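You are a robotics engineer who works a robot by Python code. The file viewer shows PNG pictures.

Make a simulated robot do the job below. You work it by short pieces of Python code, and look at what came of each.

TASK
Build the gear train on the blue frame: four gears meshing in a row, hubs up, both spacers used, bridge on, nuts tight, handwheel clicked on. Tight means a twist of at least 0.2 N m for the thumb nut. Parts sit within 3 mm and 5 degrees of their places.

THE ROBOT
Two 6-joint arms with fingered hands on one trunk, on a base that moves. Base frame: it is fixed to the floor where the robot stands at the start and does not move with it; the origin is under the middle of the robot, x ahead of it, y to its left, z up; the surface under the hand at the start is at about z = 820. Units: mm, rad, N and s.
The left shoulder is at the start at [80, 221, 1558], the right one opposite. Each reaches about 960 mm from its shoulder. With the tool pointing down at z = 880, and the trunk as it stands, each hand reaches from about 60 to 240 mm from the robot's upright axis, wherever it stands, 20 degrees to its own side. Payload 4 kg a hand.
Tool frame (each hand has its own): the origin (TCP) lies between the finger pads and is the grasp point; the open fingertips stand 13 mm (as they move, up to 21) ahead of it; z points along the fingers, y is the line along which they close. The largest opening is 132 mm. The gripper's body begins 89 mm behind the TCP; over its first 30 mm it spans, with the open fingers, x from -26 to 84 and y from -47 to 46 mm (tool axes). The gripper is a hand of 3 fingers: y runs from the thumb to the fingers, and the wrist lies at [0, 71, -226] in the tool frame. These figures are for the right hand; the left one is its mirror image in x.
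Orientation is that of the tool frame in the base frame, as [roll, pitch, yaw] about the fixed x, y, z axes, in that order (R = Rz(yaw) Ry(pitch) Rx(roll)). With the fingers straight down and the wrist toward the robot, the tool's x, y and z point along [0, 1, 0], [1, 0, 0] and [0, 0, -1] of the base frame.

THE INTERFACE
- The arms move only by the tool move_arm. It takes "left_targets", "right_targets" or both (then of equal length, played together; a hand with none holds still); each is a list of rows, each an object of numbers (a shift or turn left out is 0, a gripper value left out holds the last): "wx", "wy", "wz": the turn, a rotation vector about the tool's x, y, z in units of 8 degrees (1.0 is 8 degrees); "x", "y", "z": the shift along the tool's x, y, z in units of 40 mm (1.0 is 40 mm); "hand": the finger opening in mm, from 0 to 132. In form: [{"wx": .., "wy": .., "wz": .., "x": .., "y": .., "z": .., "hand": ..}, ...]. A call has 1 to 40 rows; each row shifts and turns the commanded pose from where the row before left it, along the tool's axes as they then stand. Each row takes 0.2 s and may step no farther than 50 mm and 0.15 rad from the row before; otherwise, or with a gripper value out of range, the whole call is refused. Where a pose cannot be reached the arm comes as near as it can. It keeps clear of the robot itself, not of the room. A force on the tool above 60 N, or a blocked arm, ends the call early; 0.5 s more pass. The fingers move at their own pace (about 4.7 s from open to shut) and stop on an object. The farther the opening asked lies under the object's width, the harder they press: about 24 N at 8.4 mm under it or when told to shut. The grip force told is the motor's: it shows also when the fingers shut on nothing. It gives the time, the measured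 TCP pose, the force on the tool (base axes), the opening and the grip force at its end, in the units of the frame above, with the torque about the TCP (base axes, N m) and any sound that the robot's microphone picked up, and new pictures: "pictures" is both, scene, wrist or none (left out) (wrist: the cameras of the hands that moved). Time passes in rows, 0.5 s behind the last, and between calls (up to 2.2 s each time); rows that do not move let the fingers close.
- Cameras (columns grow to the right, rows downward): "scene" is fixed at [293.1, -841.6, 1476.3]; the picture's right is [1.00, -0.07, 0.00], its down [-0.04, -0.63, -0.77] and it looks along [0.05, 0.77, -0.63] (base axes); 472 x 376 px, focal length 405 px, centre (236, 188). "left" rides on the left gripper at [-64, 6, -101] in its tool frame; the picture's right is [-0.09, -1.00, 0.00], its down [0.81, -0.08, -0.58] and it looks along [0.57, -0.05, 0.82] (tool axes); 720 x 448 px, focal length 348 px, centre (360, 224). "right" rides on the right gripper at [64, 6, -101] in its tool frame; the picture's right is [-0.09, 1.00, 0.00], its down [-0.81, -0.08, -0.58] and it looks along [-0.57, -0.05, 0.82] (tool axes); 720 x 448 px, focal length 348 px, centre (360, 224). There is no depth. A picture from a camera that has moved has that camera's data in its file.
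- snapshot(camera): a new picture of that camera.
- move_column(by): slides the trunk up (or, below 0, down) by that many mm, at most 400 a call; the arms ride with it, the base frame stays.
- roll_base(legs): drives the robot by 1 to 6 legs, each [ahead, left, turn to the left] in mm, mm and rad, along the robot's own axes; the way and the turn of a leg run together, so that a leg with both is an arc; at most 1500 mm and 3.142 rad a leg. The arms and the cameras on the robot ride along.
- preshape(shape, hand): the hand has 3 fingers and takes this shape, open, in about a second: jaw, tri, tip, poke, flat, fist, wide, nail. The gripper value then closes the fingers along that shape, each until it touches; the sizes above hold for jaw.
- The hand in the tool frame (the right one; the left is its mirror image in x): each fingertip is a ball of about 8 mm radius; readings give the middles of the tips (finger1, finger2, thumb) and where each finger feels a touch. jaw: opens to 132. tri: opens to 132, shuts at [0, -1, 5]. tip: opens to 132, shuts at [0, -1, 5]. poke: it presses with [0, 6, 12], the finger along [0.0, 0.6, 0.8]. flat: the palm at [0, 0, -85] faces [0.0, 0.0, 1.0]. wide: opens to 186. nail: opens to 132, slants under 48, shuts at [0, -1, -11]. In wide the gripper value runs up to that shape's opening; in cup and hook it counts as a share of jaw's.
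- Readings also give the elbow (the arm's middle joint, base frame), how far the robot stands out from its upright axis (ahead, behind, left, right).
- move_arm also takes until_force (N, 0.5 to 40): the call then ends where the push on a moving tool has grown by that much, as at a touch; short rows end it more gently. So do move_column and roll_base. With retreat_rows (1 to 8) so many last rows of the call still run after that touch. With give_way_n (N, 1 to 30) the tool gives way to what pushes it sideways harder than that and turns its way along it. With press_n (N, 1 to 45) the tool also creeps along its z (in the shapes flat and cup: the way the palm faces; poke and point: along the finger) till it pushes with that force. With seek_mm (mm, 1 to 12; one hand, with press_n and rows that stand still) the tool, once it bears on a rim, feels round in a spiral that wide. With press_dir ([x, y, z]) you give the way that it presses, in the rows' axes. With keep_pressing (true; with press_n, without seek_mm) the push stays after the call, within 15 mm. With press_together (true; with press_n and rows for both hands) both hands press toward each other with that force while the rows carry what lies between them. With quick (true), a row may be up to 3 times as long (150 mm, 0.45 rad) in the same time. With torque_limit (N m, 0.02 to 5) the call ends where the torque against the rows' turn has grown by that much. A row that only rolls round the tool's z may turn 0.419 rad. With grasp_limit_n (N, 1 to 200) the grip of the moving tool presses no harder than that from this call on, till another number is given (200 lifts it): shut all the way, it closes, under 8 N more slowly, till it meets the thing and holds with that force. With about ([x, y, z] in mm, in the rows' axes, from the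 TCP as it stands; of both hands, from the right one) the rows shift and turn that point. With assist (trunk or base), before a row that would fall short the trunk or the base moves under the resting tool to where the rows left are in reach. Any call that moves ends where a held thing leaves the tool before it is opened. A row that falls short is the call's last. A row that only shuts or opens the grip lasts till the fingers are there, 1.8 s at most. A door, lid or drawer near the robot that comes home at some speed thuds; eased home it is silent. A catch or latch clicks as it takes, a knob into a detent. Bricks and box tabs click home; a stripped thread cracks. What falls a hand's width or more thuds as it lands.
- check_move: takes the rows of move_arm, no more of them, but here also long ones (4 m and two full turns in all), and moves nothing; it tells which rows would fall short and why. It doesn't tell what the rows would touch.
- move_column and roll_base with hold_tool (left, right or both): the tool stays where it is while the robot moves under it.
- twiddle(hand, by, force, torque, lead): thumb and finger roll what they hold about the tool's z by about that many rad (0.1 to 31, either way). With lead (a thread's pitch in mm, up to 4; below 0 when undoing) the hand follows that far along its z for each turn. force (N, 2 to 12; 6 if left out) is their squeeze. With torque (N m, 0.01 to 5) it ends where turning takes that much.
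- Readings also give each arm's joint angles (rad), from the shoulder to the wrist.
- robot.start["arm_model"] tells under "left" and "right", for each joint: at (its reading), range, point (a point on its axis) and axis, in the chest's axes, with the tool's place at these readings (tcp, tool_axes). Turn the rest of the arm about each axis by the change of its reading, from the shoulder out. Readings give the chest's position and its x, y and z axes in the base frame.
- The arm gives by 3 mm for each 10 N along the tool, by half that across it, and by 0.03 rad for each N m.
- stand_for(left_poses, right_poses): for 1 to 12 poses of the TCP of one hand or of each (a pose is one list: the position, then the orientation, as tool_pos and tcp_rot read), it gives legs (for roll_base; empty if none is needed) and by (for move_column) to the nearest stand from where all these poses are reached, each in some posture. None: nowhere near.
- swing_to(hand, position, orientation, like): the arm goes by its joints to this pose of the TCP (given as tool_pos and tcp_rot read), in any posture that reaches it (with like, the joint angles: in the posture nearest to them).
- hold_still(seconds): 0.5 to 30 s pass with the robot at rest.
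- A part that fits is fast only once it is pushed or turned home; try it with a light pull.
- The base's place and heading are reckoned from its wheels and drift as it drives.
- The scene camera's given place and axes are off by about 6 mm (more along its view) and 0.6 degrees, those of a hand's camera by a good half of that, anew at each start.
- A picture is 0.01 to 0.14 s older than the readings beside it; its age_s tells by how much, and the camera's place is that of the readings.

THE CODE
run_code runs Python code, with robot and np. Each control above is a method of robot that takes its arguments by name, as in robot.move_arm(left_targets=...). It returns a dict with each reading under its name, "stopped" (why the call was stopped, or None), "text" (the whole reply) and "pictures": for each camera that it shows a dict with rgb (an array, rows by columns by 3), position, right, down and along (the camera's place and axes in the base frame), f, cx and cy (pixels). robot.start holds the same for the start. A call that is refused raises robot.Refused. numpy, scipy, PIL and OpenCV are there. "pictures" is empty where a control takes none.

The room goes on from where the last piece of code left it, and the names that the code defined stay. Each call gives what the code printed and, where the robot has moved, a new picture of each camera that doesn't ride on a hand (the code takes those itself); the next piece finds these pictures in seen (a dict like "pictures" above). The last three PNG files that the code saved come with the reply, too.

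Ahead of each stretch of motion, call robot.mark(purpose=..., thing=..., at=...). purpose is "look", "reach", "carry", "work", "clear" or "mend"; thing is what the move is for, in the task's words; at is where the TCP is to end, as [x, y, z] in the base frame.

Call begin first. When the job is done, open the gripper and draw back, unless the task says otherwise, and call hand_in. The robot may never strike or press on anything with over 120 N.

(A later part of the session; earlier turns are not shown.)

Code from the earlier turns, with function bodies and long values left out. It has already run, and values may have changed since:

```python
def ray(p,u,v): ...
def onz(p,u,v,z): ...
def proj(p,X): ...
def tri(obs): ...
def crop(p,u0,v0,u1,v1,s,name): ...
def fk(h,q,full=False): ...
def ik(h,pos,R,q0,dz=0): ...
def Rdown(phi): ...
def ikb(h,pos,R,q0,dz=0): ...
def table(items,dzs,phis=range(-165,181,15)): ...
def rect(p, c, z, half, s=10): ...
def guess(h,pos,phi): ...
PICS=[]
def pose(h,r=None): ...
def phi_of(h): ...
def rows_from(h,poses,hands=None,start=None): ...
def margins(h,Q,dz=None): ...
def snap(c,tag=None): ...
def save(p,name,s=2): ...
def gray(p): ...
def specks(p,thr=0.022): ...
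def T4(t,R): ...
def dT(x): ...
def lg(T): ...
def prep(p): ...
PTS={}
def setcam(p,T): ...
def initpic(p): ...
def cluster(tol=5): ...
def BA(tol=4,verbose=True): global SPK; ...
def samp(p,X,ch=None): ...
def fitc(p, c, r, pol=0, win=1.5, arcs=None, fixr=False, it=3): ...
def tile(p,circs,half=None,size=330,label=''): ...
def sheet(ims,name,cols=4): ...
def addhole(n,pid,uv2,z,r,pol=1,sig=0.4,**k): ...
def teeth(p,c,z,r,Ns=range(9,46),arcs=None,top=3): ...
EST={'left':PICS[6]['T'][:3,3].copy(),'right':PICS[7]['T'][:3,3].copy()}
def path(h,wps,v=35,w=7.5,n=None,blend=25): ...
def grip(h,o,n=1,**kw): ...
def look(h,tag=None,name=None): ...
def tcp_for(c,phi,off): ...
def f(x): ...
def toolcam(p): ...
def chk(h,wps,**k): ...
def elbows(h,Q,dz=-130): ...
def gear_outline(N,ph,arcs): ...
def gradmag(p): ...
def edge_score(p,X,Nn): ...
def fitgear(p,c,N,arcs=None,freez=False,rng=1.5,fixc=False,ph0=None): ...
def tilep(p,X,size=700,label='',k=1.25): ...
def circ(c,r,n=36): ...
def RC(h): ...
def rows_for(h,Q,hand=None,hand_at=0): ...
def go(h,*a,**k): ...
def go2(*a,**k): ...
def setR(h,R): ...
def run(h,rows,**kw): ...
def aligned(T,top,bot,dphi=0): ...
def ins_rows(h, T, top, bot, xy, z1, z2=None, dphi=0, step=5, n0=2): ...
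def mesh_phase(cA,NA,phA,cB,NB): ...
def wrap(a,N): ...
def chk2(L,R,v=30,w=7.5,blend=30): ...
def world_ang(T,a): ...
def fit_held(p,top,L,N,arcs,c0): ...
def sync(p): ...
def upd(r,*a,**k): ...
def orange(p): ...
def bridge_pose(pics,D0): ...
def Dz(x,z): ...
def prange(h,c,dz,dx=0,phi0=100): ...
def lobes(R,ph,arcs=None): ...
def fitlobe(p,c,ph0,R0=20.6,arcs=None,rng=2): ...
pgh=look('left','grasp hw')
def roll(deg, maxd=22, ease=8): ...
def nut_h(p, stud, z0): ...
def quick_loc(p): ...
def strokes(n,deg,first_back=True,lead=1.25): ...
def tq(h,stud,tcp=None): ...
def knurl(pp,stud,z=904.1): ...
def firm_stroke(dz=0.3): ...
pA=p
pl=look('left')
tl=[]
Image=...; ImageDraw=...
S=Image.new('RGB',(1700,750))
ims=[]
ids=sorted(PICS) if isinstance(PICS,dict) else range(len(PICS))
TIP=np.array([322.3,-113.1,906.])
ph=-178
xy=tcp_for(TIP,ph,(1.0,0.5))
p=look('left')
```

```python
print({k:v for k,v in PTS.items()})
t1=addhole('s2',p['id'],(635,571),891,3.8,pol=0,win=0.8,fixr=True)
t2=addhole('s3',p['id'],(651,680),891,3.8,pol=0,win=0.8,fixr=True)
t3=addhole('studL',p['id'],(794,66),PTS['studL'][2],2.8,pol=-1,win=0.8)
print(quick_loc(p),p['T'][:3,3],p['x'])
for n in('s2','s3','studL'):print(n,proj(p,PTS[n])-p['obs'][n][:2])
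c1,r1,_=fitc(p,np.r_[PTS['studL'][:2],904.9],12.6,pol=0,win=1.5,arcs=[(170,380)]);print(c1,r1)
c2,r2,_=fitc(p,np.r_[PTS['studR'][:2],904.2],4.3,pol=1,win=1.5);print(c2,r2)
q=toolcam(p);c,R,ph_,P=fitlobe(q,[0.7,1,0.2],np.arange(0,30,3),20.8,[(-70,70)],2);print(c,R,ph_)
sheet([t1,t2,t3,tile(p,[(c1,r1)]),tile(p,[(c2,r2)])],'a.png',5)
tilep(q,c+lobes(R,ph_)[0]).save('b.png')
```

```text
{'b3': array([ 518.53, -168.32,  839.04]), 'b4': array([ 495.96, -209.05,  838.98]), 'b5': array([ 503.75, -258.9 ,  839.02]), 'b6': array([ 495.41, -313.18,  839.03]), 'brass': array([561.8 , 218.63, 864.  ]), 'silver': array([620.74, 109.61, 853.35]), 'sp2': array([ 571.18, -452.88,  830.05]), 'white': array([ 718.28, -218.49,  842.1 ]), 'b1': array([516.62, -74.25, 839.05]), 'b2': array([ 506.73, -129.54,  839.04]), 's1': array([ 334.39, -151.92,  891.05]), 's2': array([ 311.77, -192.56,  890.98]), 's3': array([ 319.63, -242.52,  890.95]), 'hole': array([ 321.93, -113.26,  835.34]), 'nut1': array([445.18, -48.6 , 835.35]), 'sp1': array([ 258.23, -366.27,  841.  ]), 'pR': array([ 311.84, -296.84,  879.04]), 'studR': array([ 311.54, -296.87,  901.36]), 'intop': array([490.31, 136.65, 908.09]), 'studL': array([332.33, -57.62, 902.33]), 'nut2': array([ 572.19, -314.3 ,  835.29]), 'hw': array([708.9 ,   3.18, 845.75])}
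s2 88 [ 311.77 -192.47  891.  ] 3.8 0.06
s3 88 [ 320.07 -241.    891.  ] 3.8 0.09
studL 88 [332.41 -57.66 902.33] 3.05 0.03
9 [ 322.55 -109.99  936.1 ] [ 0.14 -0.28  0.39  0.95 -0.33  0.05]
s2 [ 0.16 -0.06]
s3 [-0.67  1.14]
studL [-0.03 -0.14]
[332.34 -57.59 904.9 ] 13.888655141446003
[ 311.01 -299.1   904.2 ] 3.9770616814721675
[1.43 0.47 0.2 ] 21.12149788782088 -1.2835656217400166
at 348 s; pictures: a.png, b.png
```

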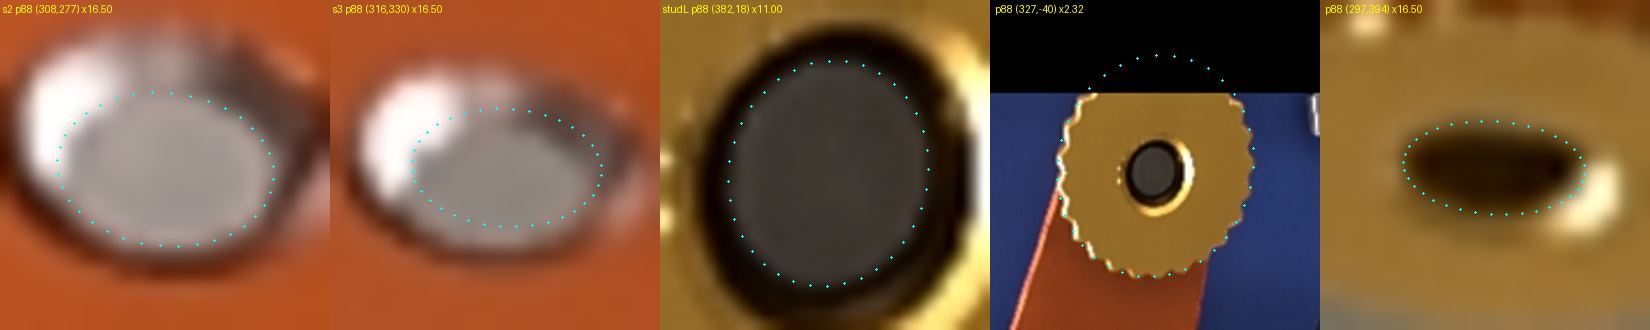

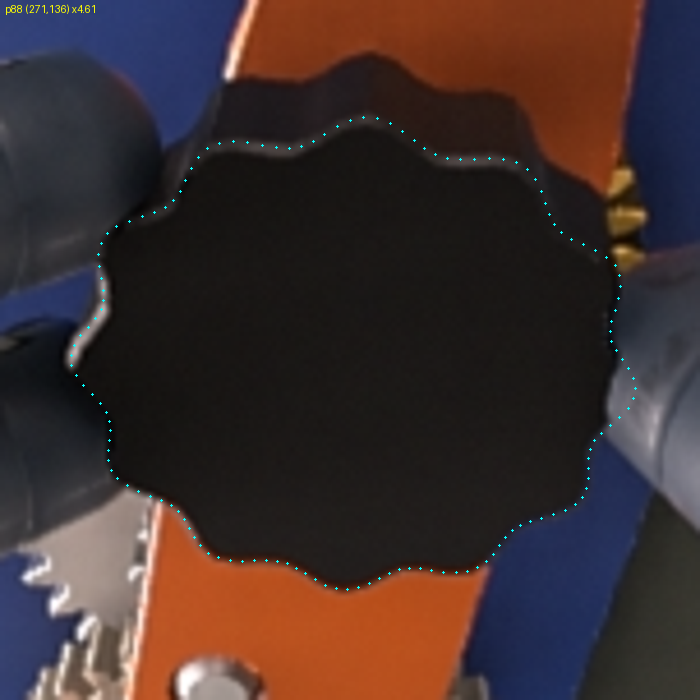

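```python
p['obs'].pop('s3');quick_loc(p);T=p['T'];print(T[:3,3])
Tg=pgh['T'];ax=Tg[:3,:3].T@[0,0,-1.];print(ax,Tg[:3,:3].T@(PTS['hw']-Tg[:3,3]))
top=np.array([1.2,0.5,-0.3]);bot=top+25.8*ax
print(T[:3,3]+T[:3,:3]@bot)
sync(p)
rows=ins_rows('left',T,top,bot,TIP,908.5,889.5,step=2.5,n0=2)
r=run('left',rows,until_force=7,grasp_limit_n=24)
print(r['text'])
p=look('left');addhole('studL',p['id'],None,PTS['studL'][2],3.0,pol=-1,win=1.0);print(quick_loc(p),p['T'][:3,3],p['T'][:3,3]+p['T'][:3,:3]@bot)
q=toolcam(p);c,R,ph_,P=fitlobe(q,[1.4,0.5,0.2],np.arange(0,30,3),21.1,[(-70,70)],2);print(c,R,ph_)
```

```text
[ 322.61 -109.98  935.92]
[0.   0.01 1.  ] [ 0.86  0.61 -0.86]
[ 322.04 -111.35  910.42]
sync left [ 322.61 -109.98  935.92] -178.2648866609094 [-0.08 -0.16 -0.  ]
left t 350.8 pos [ 322.6 -112.5  917.6] est [ 322.77 -111.88  915.01] phi -178.4 tilt [0.02 0.46] F [0.2, -1.4, 1.7] T [-0.03, 0.01, 0.03] open 33.6 grip 23.7 tips [[-11.8, 22.9, 5.4], [11.5, 23.9, 5.2], [0.0, -24.7, 3.3]]
{'left_touch': [[-8.9, 19.4, 5.1], [8.6, 19.2, 5.3], [-0.6, -18.6, 3.2]]}
t: 350.8
left_tool_pos: [322.6, -112.5, 917.6]
left_tcp_rot: [-3.141, 0.008, -1.542]
left_force: [0.2, -1.4, 1.7]
left_ft_torque: [-0.03, 0.01, 0.03]
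left_opening: 33.6
left_gripper_force: 23.7
left_shape: jaw
left_fingertips: [[-11.8, 22.9, 5.4], [11.5, 23.9, 5.2], [0.0, -24.7, 3.3]]
left_touch: [[-8.9, 19.4, 5.1], [8.6, 19.2, 5.3], [-0.6, -18.6, 3.2]]
left_joint angles: [-1.101, -0.003, 0.0, 1.508, -0.668, -1.244, -1.876]
left_elbow: [95.2, 188.2, 1203.3]
right_tool_pos: [447.7, -501.7, 1005.1]
right_tcp_rot: [3.139, 0.006, -2.833]
right_force: [-0.7, -0.5, -0.2]
right_ft_torque: [0.01, -0.03, 0.0]
right_opening: 40.6
right_gripper_force: 0.0
right_shape: tip
right_fingertips: [[11.6, 27.9, 4.6], [-11.3, 28.3, 5.1], [-0.3, -28.4, 4.3]]
right_joint angles: [0.552, 0.063, 0.0, 1.689, -0.457, -1.222, -2.389]
right_elbow: [133.6, -253.4, 1208.7]
left joints allow a turn about the tool's z of: [0.873, -1.396]
trunk travel left (down, up): [-831.0, 9.0]
robot x, y, heading: [-0.6, 2.5, 0.003]
stands out: [496.0, 290.0, 315.0, 570.0]
chest position: [1.7, -2.0, 1579.0]
chest axes: [[1.0, 0.0, -0.0014], [0.0, 1.0, 0.0012], [0.0014, -0.0012, 1.0]]
pic 89 left [ 322.85 -112.3   917.21]
studL 89 [332.35 -58.18 902.33] 3.04 0.03
7 [ 322.84 -111.72  917.59] [ 322.27 -112.86  892.08]
[1.78 0.91 0.2 ] 21.311954109572532 -0.8119750281258094
at 351 s; pictures: scene, left.png
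```

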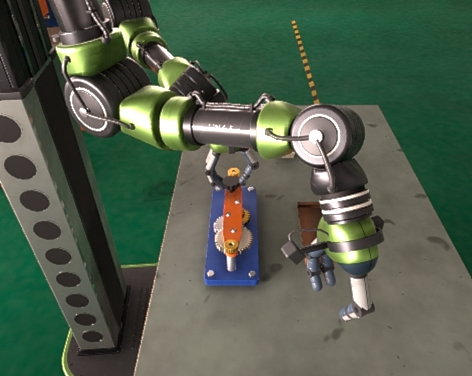

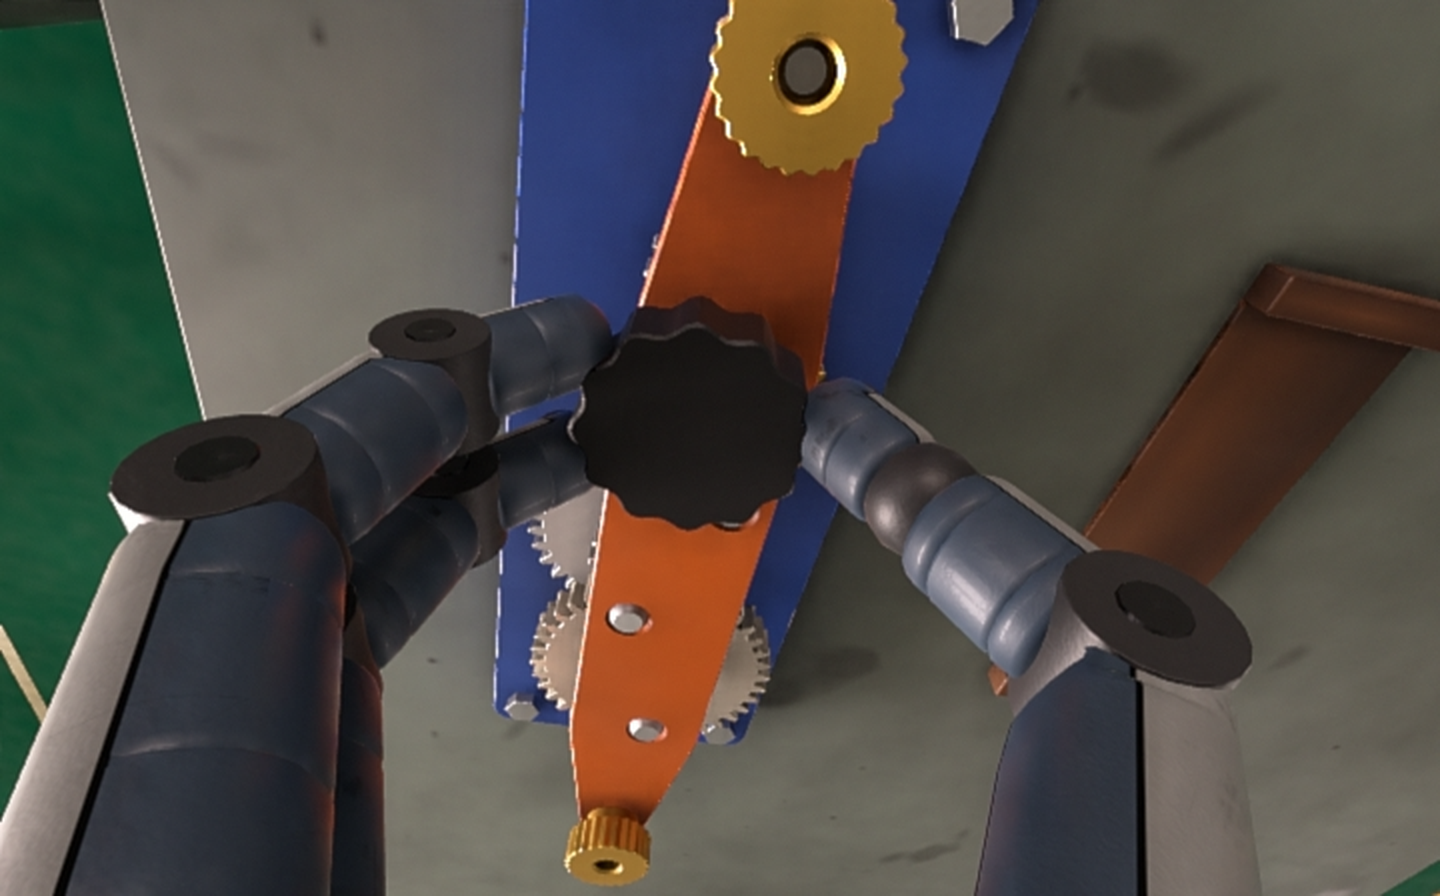

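```python
robot.mark(purpose='work',thing='handwheel',at=[322.7,-112,915])
r=run('left',[{'x':0.}]*8,press_n=20)
print(r['text'])
p=look('left');addhole('studL',p['id'],None,PTS['studL'][2],3.0,pol=-1,win=1.0);print(quick_loc(p),p['T'][:3,3],p['T'][:3,3]+p['T'][:3,:3]@bot)
q=toolcam(p);c,R,ph_,P=fitlobe(q,[1.8,0.8,0.2],np.arange(0,30,3),21.3,[(-70,70)],2);print(c,R,ph_)
```

```text
left t 352.6 pos [ 323.9 -113.3  914.1] est [ 322.77 -111.88  915.01] phi -178.3 tilt [0.08 0.35] F [-2.4, 1.8, 18.7] T [0.01, 0.16, 0.01] open 34.2 grip 24.0 tips [[-11.8, 22.9, 5.4], [11.5, 23.9, 5.2], [0.0, -24.7, 3.3]]
{'left_mean force': [-1.86, 1.22, 15.14], 'left_touch': [[-9.2, 18.5, 5.1], [8.1, 19.0, 4.7], [0.4, -18.6, 2.6]], 'right_mean force': [0.01, -0.13, -0.07], 'heard': 'snap'}
t: 352.6
left_tool_pos: [323.9, -113.3, 914.1]
left_tcp_rot: [-3.14, 0.006, -1.541]
left_force: [-2.4, 1.8, 18.7]
left_mean force: [-1.86, 1.22, 15.14]
left_ft_torque: [0.01, 0.16, 0.01]
left_opening: 34.2
left_gripper_force: 24.0
left_shape: jaw
left_fingertips: [[-11.8, 22.9, 5.4], [11.5, 23.9, 5.2], [0.0, -24.7, 3.3]]
left_touch: [[-9.2, 18.5, 5.1], [8.1, 19.0, 4.7], [0.4, -18.6, 2.6]]
left_joint angles: [-1.098, 0.003, 0.0, 1.492, -0.667, -1.234, -1.873]
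left_elbow: [96.8, 185.1, 1204.9]
right_tool_pos: [448.8, -500.7, 1004.7]
right_tcp_rot: [3.14, 0.006, -2.833]
right_force: [0.4, -0.4, 0.2]
right_mean force: [0.01, -0.13, -0.07]
right_ft_torque: [0.01, -0.02, 0.02]
right_opening: 40.6
right_gripper_force: 0.1
right_shape: tip
right_fingertips: [[11.6, 27.9, 4.6], [-11.3, 28.3, 5.1], [-0.3, -28.4, 4.3]]
right_joint angles: [0.552, 0.065, 0.0, 1.686, -0.457, -1.22, -2.389]
right_elbow: [130.9, -253.4, 1208.2]
left joints allow a turn about the tool's z of: [0.873, -1.571]
trunk travel left (down, up): [-831.0, 9.0]
robot x, y, heading: [-0.6, 2.5, 0.003]
stands out: [495.0, 290.0, 316.0, 570.0]
chest position: [-0.4, -1.5, 1578.4]
chest axes: [[1.0, 0.0, -0.0002], [0.0, 1.0, 0.0006], [0.0002, -0.0006, 1.0]]
heard: snap
pic 90 left [ 323.78 -113.27  914.2 ]
studL 90 [332.67 -58.35 902.33] 3.03 0.03
8 [ 323.42 -112.51  914.65] [ 322.83 -113.73  889.15]
[2.99 1.02 0.2 ] 21.184739668778374 27.94128215715543
at 353 s; pictures: scene, left.png
```

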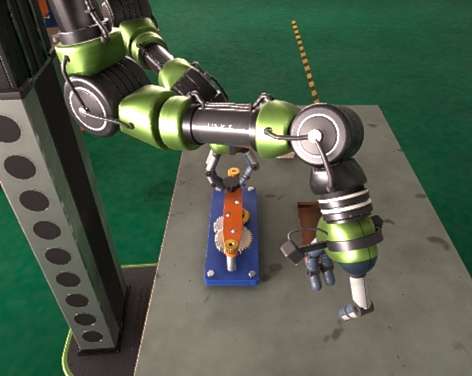

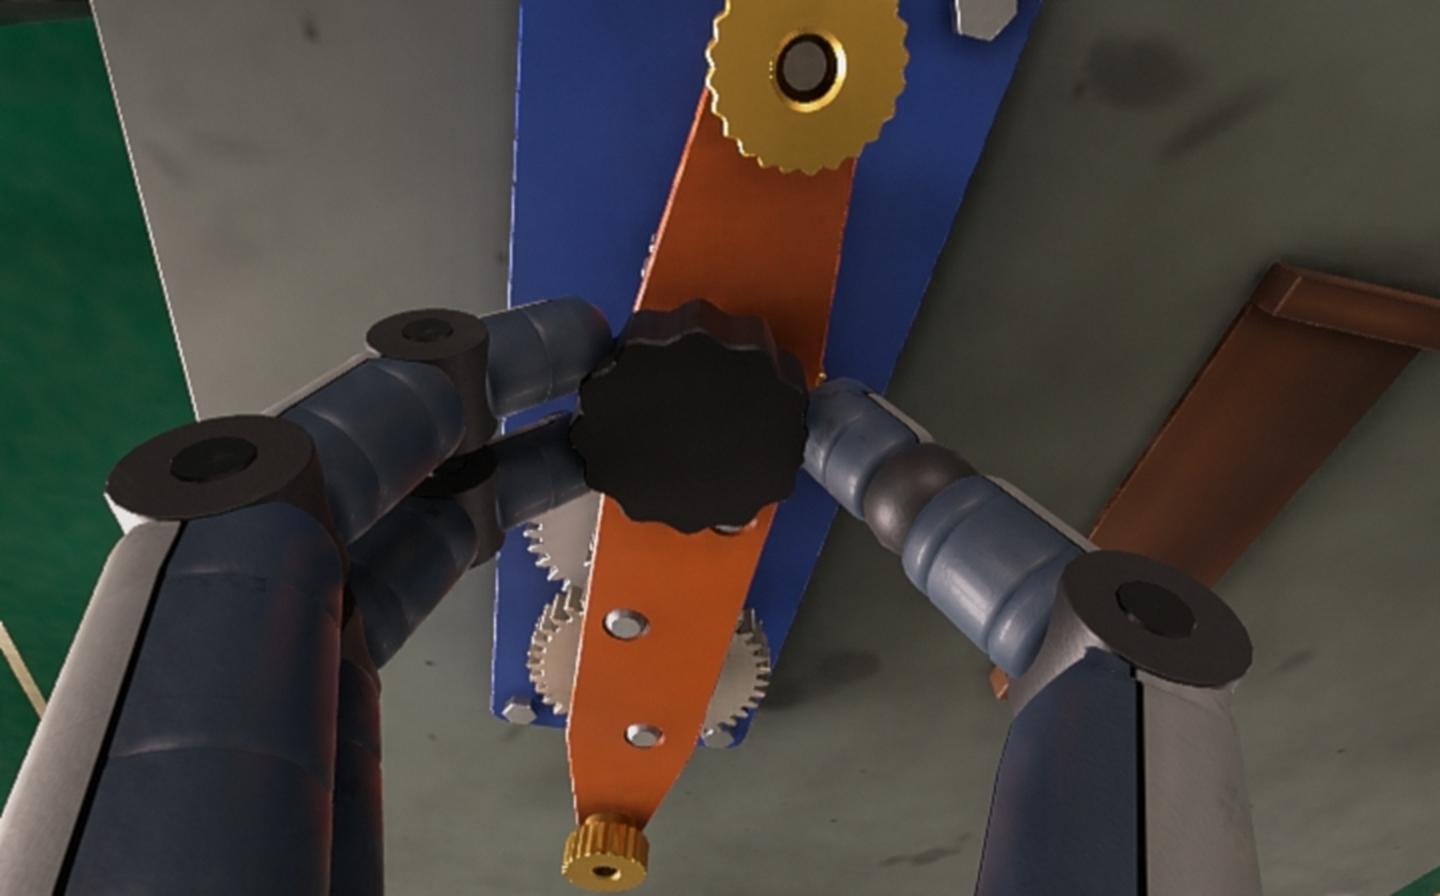

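```python
robot.mark(purpose='work',thing='handwheel',at=[322.7,-112,917])
pH=p
d=4.0;tot=0
for i in range(4):
    r=robot.move_arm(left_targets=[{'z':-d/2/40}]*2+[{'x':0.}]*2);upd(r,('left',));tot+=d
    Fz=r['left_force'][2];print(tot,Fz,r.get('left_mean force'),r['left_tool_pos'],r['stopped'])
    if Fz<-2 or r['left_tool_pos'][2]>919.5:break
    d=float(np.clip((Fz+3.5)*0.32,1.2,4))
p=look('left');addhole('studL',p['id'],None,PTS['studL'][2],3.0,pol=-1,win=1.0);print(quick_loc(p),p['T'][:3,3],p['T'][:3,3]+p['T'][:3,:3]@bot)
q=toolcam(p);c,R,ph_,P=fitlobe(q,[2.5,0.8,0.2],np.arange(0,30,3),21.3,[(-70,70)],2);print(c,R,ph_)
```

```text
left t 353.5 pos [ 323.7 -113.2  914.5] est [ 322.77 -111.88  911.51] phi -178.3 tilt [0.08 0.35] F [-0.8, 0.1, 12.3] T [0.01, 0.11, 0.03] open 34.2 grip 24.6 tips [[-11.8, 22.9, 5.4], [11.5, 23.9, 5.2], [0.0, -24.7, 3.3]]
{'left_mean force': [-0.95, 0.68, 11.54], 'left_touch': [[-8.8, 18.1, 5.4], [8.9, 18.9, 4.7], [0.0, -19.2, 2.8]], 'right_mean force': [-0.12, -0.64, -0.2]}
4.0 12.3 [-0.95, 0.68, 11.54] [323.7, -113.2, 914.5] None
left t 354.4 pos [ 323.  -112.4  916.2] est [ 322.77 -111.88  911.51] phi -178.2 tilt [-0.05  0.46] F [-0.3, -1.9, 3.3] T [0.0, 0.13, 0.03] open 34.3 grip 24.3 tips [[-11.8, 22.9, 5.4], [11.5, 23.9, 5.2], [0.0, -24.7, 3.3]]
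{'left_mean force': [-1.29, -0.74, 4.58], 'left_touch': [[-8.7, 18.0, 5.3], [9.3, 19.2, 5.1], [0.0, -18.8, 2.6]], 'right_mean force': [-0.18, -0.13, -0.11]}
8.0 3.3 [-1.29, -0.74, 4.58] [323.0, -112.4, 916.2] None
left t 355.3 pos [ 322.8 -112.4  916.6] est [ 322.77 -111.88  911.51] phi -178.2 tilt [0.01 0.57] F [1.0, -1.5, -0.8] T [0.02, 0.06, 0.0] open 34.2 grip 23.8 tips [[-11.8, 22.9, 5.4], [11.5, 23.9, 5.2], [0.0, -24.7, 3.3]]
{'left_mean force': [-0.25, -0.91, -0.25], 'left_touch': [[-8.7, 18.1, 4.8], [8.5, 18.4, 4.5], [0.7, -19.5, 2.4]], 'right_mean force': [-0.07, -0.12, 0.01]}
10.176 -0.8 [-0.25, -0.91, -0.25] [322.8, -112.4, 916.6] None
left t 356.2 pos [ 324.2 -112.   917.2] est [ 322.77 -111.88  911.51] phi -178.2 tilt [0.07 0.58] F [0.5, -0.4, -2.4] T [-0.02, 0.06, 0.0] open 34.2 grip 24.0 tips [[-11.8, 22.9, 5.4], [11.5, 23.9, 5.2], [0.0, -24.7, 3.3]]
{'left_mean force': [-0.1, -0.74, -2.45], 'left_touch': [[-8.5, 17.7, 5.0], [9.9, 18.9, 4.5], [0.8, -19.1, 3.2]], 'right_mean force': [-0.3, -0.69, -0.18]}
11.376 -2.4 [-0.1, -0.74, -2.45] [324.2, -112.0, 917.2] None
pic 91 left [ 324.   -112.62  916.74]
studL 91 [333.25 -58.28 902.33] 3.05 0.03
8 [ 323.09 -111.98  916.69] [ 322.47 -113.12  891.18]
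[1.77 1.02 0.2 ] 21.22195881936324 -1.5164952064426638
at 356 s; pictures: scene, left.png
```

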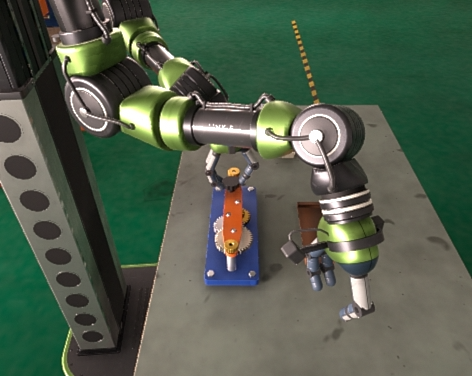

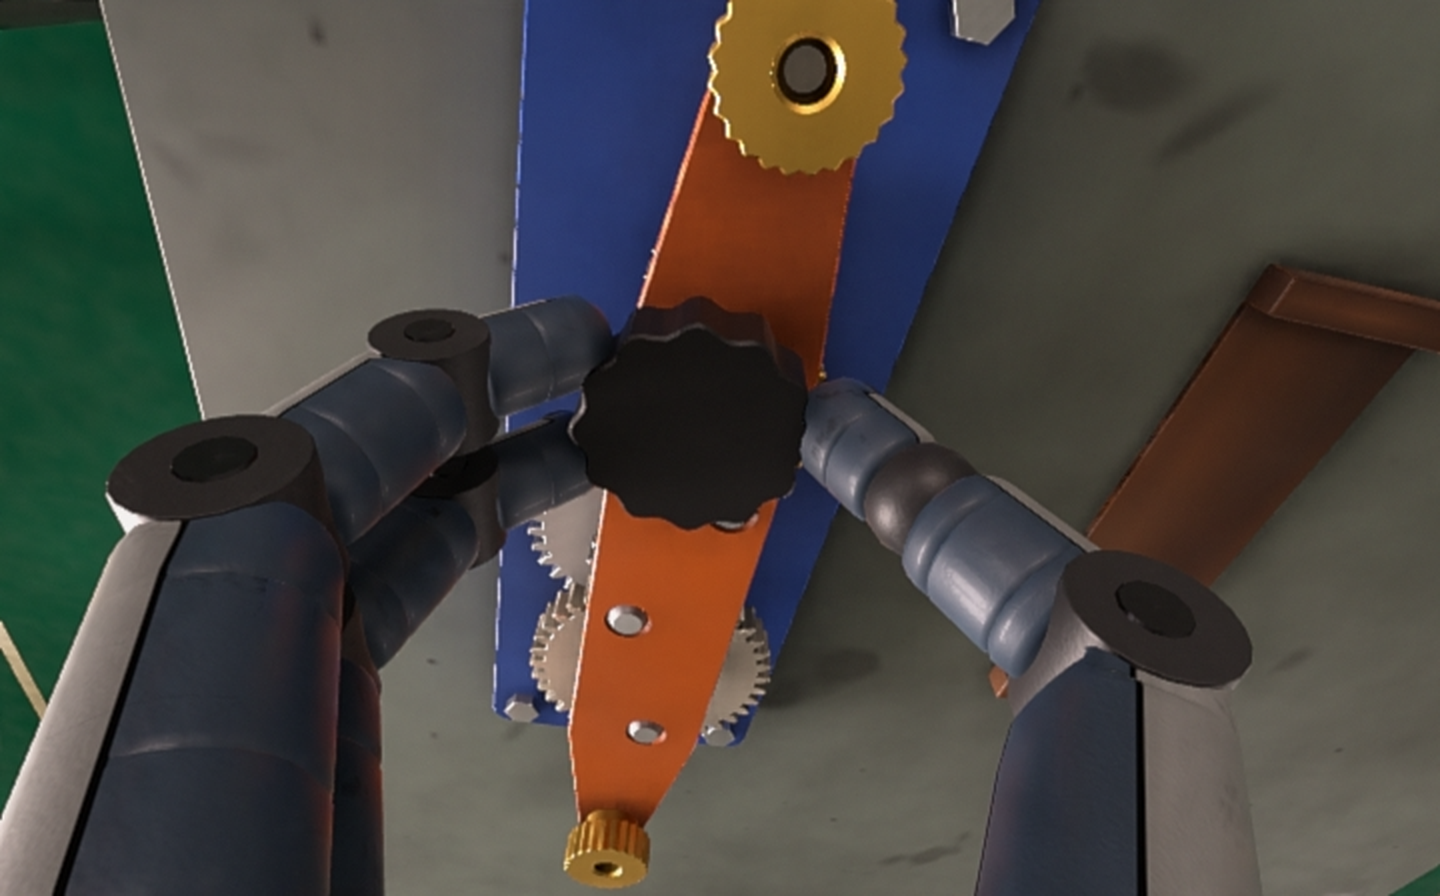

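```python
robot.mark(purpose='clear',thing='handwheel',at=[350,90,1030])
EST['left']=pose('left')[0].copy()
run('left',[{'z':1.0/40},{'hand':62.}])
EST['left']=pose('left')[0].copy()
x,y,_=EST['left']
print(chk('left',[(x,y,965,-178),(350,90,1030,-178)]))
go('left',[(x,y,965,-178),(350,90,1030,-178)],blend=20)
pf=look('left');print(quick_loc(pf));ps=look('scene');pr=look('right')
```

```text
left t 357.6 pos [ 324.4 -112.2  916.4] est [ 324.21 -112.    916.2 ] phi -178.2 tilt [0.19 0.41] F [0.6, -0.2, 0.1] T [-0.01, -0.01, -0.01] open 61.0 grip 0.1 tips [[-12.4, 39.5, 5.1], [12.1, 39.2, 5.1], [-0.4, -40.1, 4.4]]
(10, 0.4, 'every row is in reach')
left t 360.2 pos [ 348.4   90.  1032.7] est [ 350.   90. 1030.] phi -177.7 tilt [-0.21  0.16] F [0.8, -0.3, 0.0] T [0.0, 0.02, -0.02] open 61.1 grip 0.1 tips [[-12.4, 39.5, 5.1], [12.1, 39.2, 5.1], [-0.4, -40.1, 4.4]]
pic 92 left [ 348.82   89.49 1032.64]
9
pic 93 scene 
pic 94 right [ 448.61 -500.72 1004.71]
at 360 s; pictures: scene, left.png, scene.png, right.png
```

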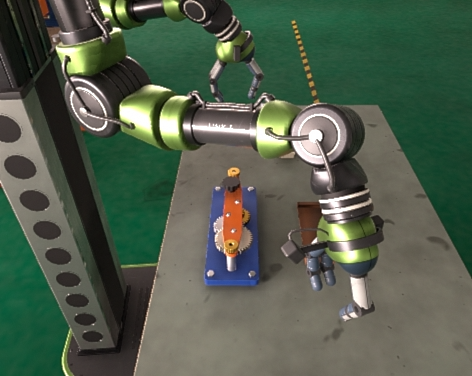

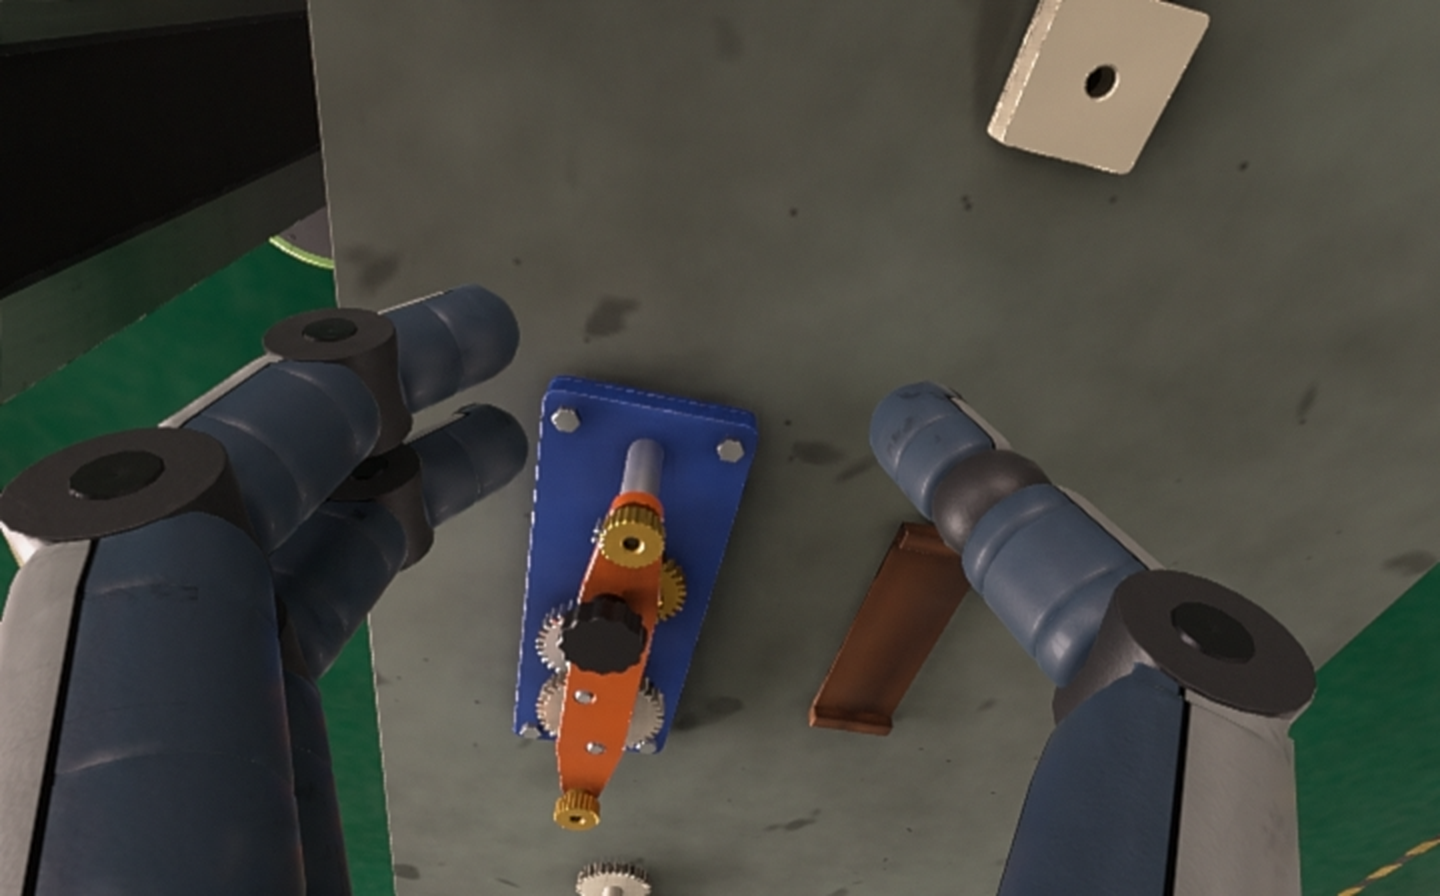

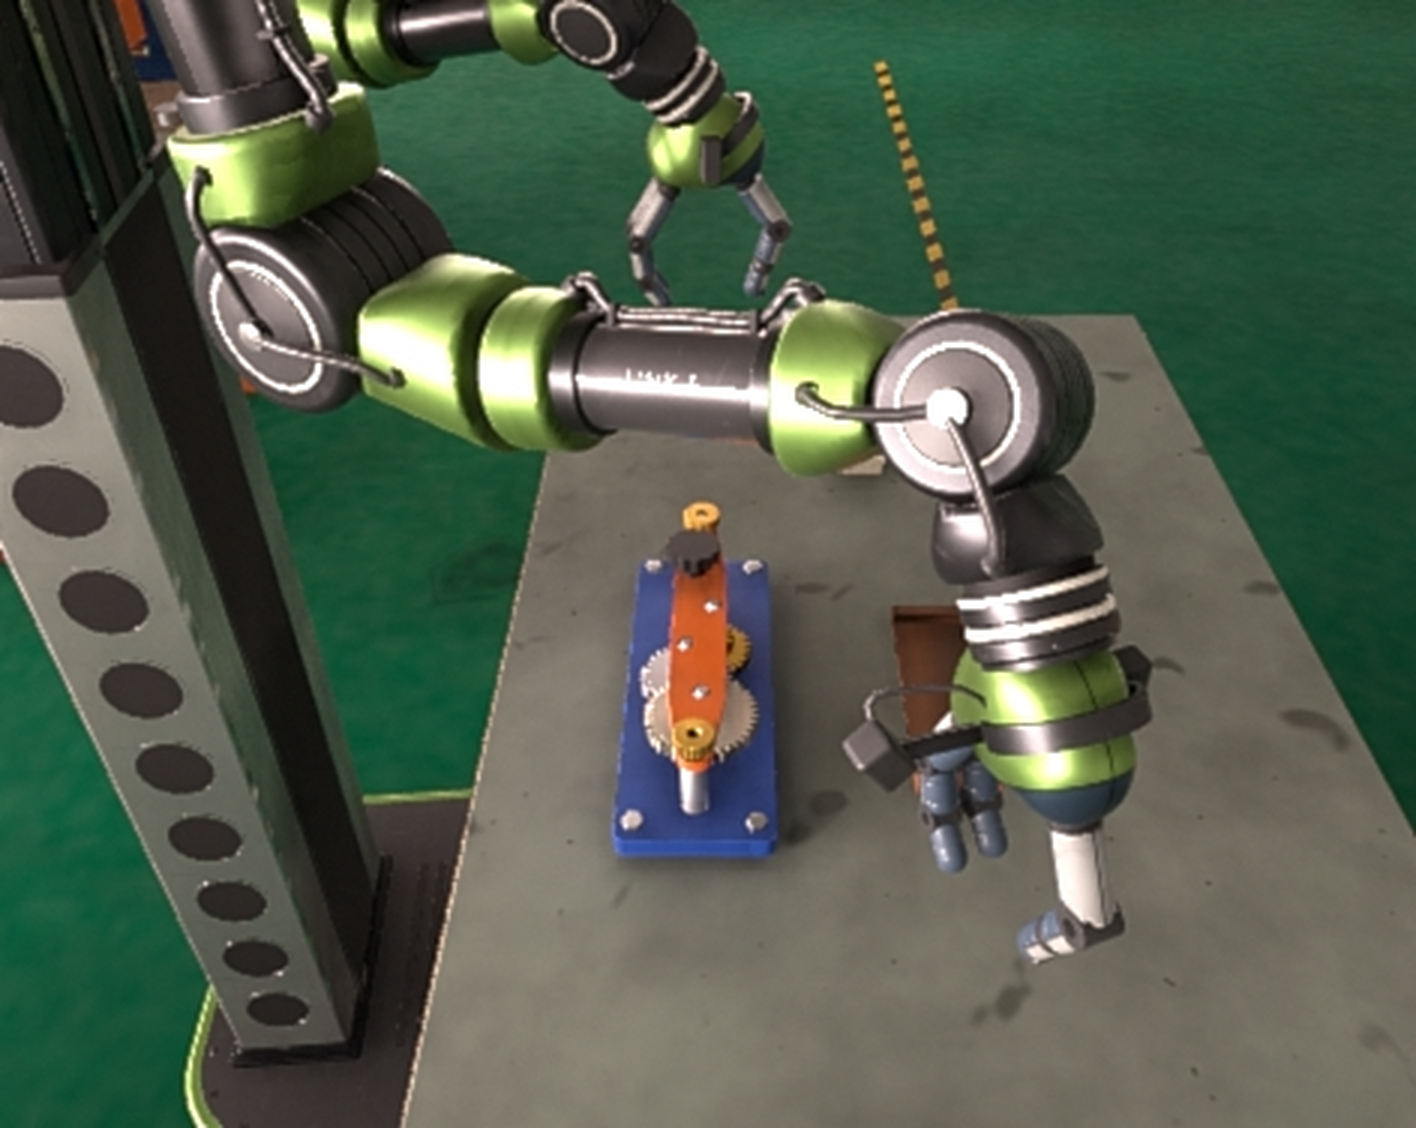

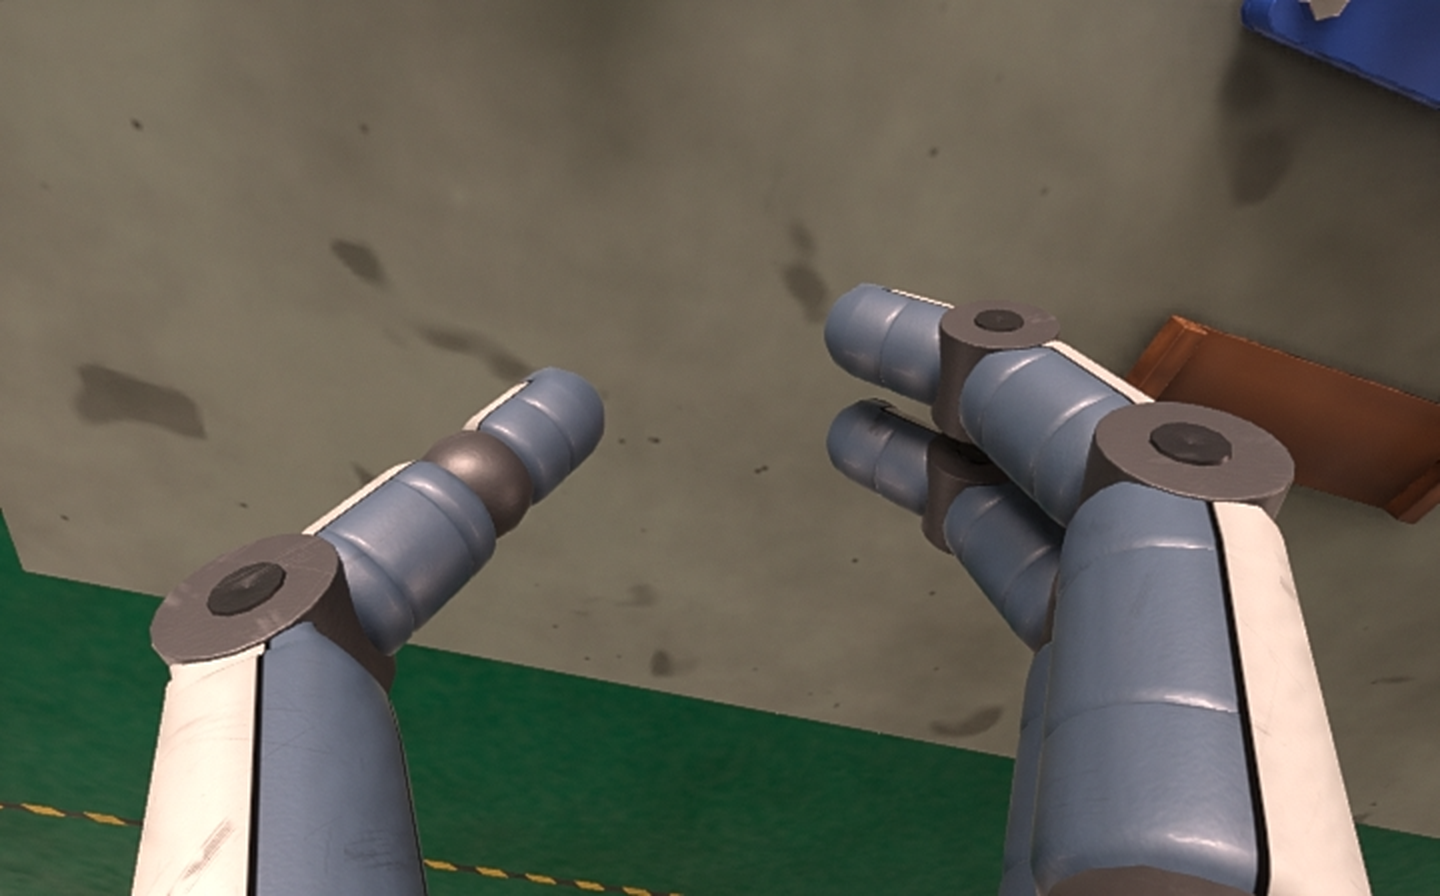

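```python
c,R,ph_,P=fitlobe(pf,[322.2,-113.2,916],np.arange(0,30,3),21.1,[(190,350)],3);print(c,R,ph_)
o,d=ray(pf,*proj(pf,c));t=((PTS['hole'][:2]-o[:2])@d[:2])/(d[:2]@d[:2]);print('wheel top on shaft axis',o+t*d)
sheet([tilep(pf,c+lobes(R,ph_)[0],k=2.6),tilep(ps,c+lobes(R,ph_)[0],k=4)],'a.png',2)
crop(pf,245,180,390,425,5,'b.png')
```

```text
[ 322.48 -116.08  916.  ] 20.223678401234743 3.723984327337964
wheel top on shaft axis [ 322.71 -113.32  918.19]
at 360 s; pictures: a.png, b.png
```

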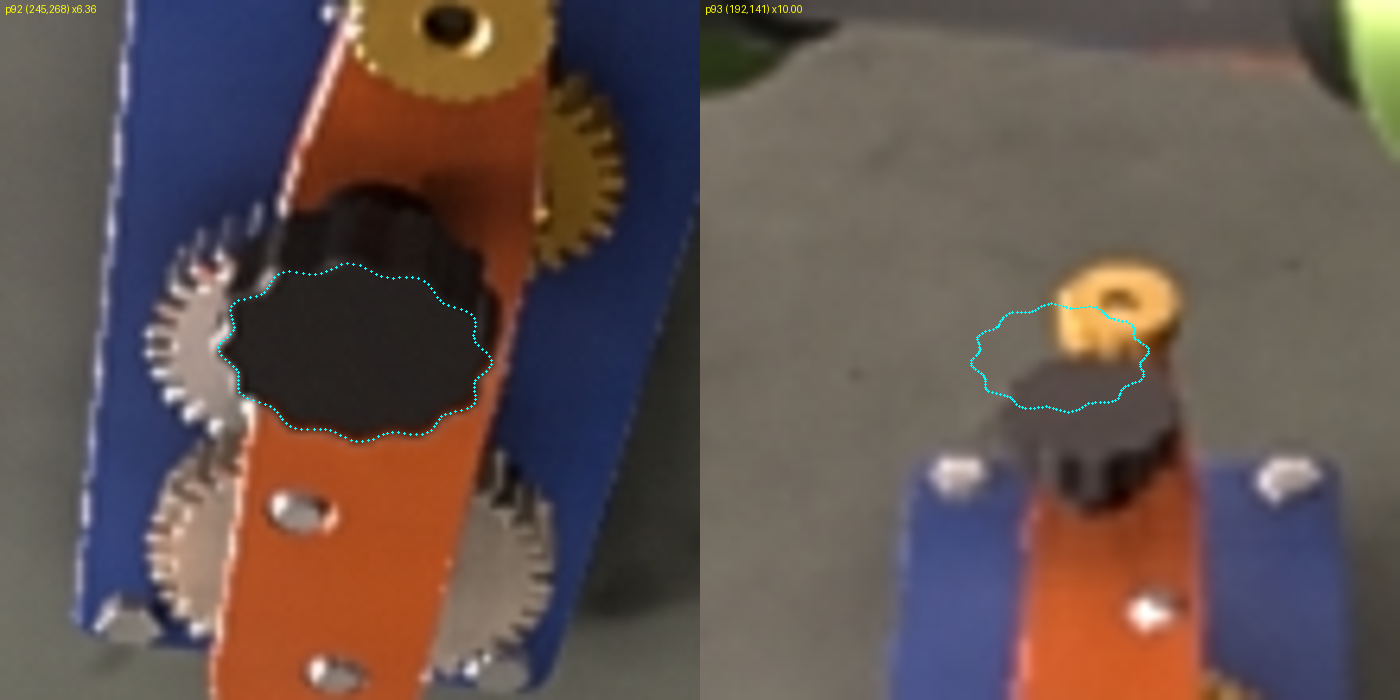

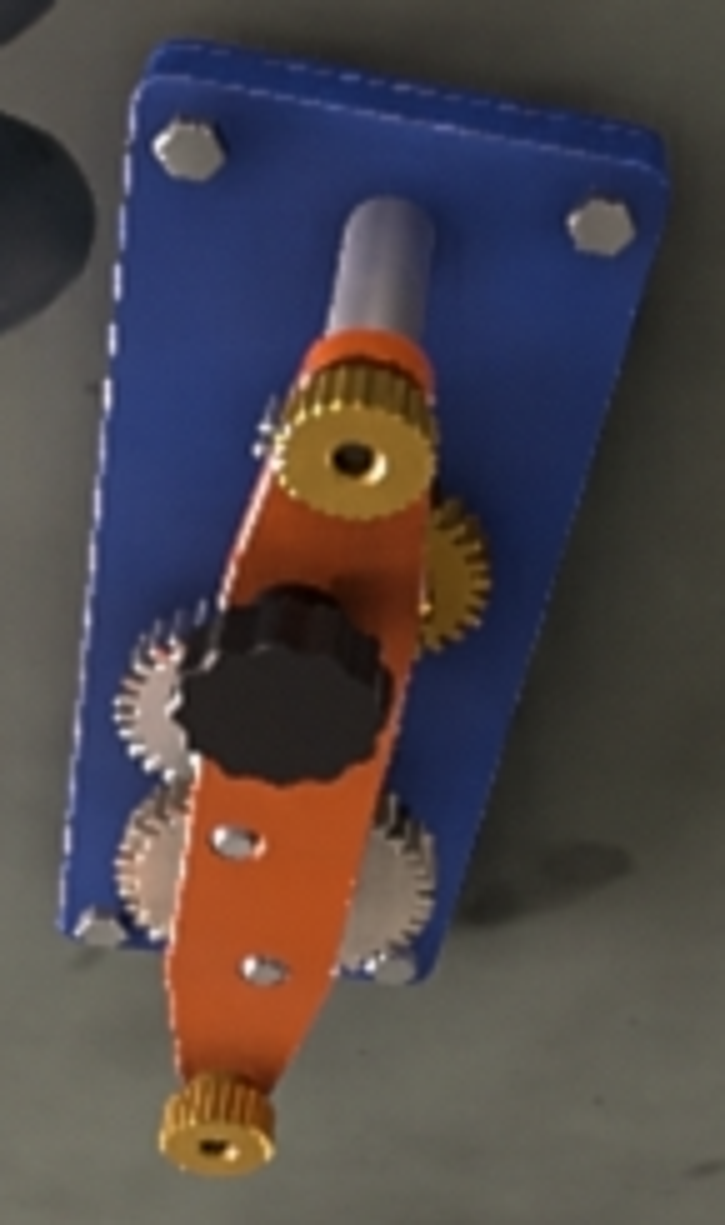

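```python
for n,uv in(('s2',(245+232/5,180+843/5)),('s3',(245+262/5,180+971/5))):
    print(n,proj(pf,PTS[n]),uv);pf['obs'][n]=(*uv,0.4)
print('nutL',proj(pf,np.r_[PTS['studL'][:2],904.9]),(245+357/5,180+460/5),'nutR',proj(pf,np.r_[PTS['studR'][:2],904.9]),(245+216/5,180+1147/5))
quick_loc(pf)
c,R,ph_,P=fitlobe(pf,[322.4,-115,916],np.arange(0,30,3),20.5,[(190,350)],3);print(c,R,ph_)
o,d=ray(pf,*proj(pf,c));t=((PTS['hole'][:2]-o[:2])@d[:2])/(d[:2]@d[:2]);print('wheel top, final',o+t*d)
c1,R1,ph1,P=fitlobe(p,[322.4,-113.8,916.5],np.arange(0,30,3),21.1,[(200,340)],3);print(c1,R1,ph1)
o,d=ray(p,*proj(p,c1));t=((PTS['hole'][:2]-o[:2])@d[:2])/(d[:2]@d[:2]);print('wheel top, held after snap',o+t*d)
# hub foot
a=np.radians(np.arange(0,181,10));ims=[]
for z in(890.5,893):
    ims.append(tilep(pf,np.r_[322.3,-113.2,z]+9.5*np.c_[np.cos(a),np.sin(a),0*a],k=3,label=str(z)))
sheet(ims,'a.png',2)
```

```text
s2 [292.31 349.2 ] (291.4, 348.6)
s3 [298.05 374.81] (297.4, 374.2)
nutL [316.12 271.57] (316.4, 272.0) nutR [288.73 408.85] (288.2, 409.4)
[ 322.72 -116.48  916.  ] 20.279807224935702 3.970728742636192
wheel top, final [ 322.98 -113.34  918.49]
[ 322.15 -113.56  916.5 ] 21.323652472291123 3.0785928707268675
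wheel top, held after snap [ 322.14 -113.25  916.96]
at 360 s; pictures: a.png
```

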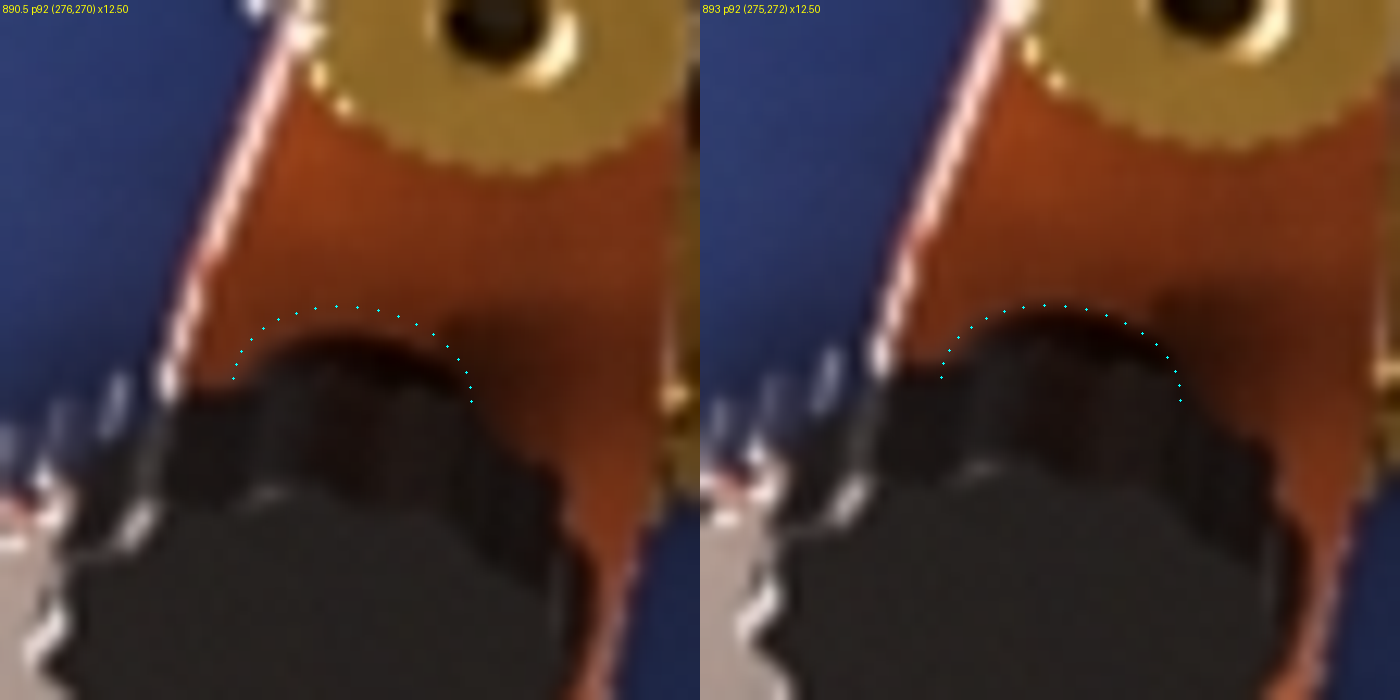

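```python
def wheel_z(pp,R=21.15):
    best=None
    for z in np.arange(913,921,.1):
        for dx in np.arange(-1,1.1,.25):
            for ph in np.arange(0,8,1.):
                A,B=lobes(R,ph,[(205,335)]);s=edge_score(pp,np.array([322.3+dx,-113.3,z])+A,B)
                if best is None or s>best[0]:best=(s,z,dx,ph)
    return np.round(best,2)
for i in(89,90,91,92):print(i,PICS[i]['T'][:3,3],wheel_z(PICS[i]))
```

```text
89 [ 322.84 -111.72  917.59] [  1.65 917.7   -0.25   2.  ]
90 [ 323.42 -112.51  914.65] [  1.61 916.8    0.     3.  ]
91 [ 323.09 -111.98  916.69] [  1.64 917.     0.     3.  ]
92 [ 349.44   89.7  1032.44] [  1.73 917.7    0.75   4.  ]
at 360 s; pictures: none, as the robot has not moved
```

Request:
hand_in()

```text
Handed in.
```

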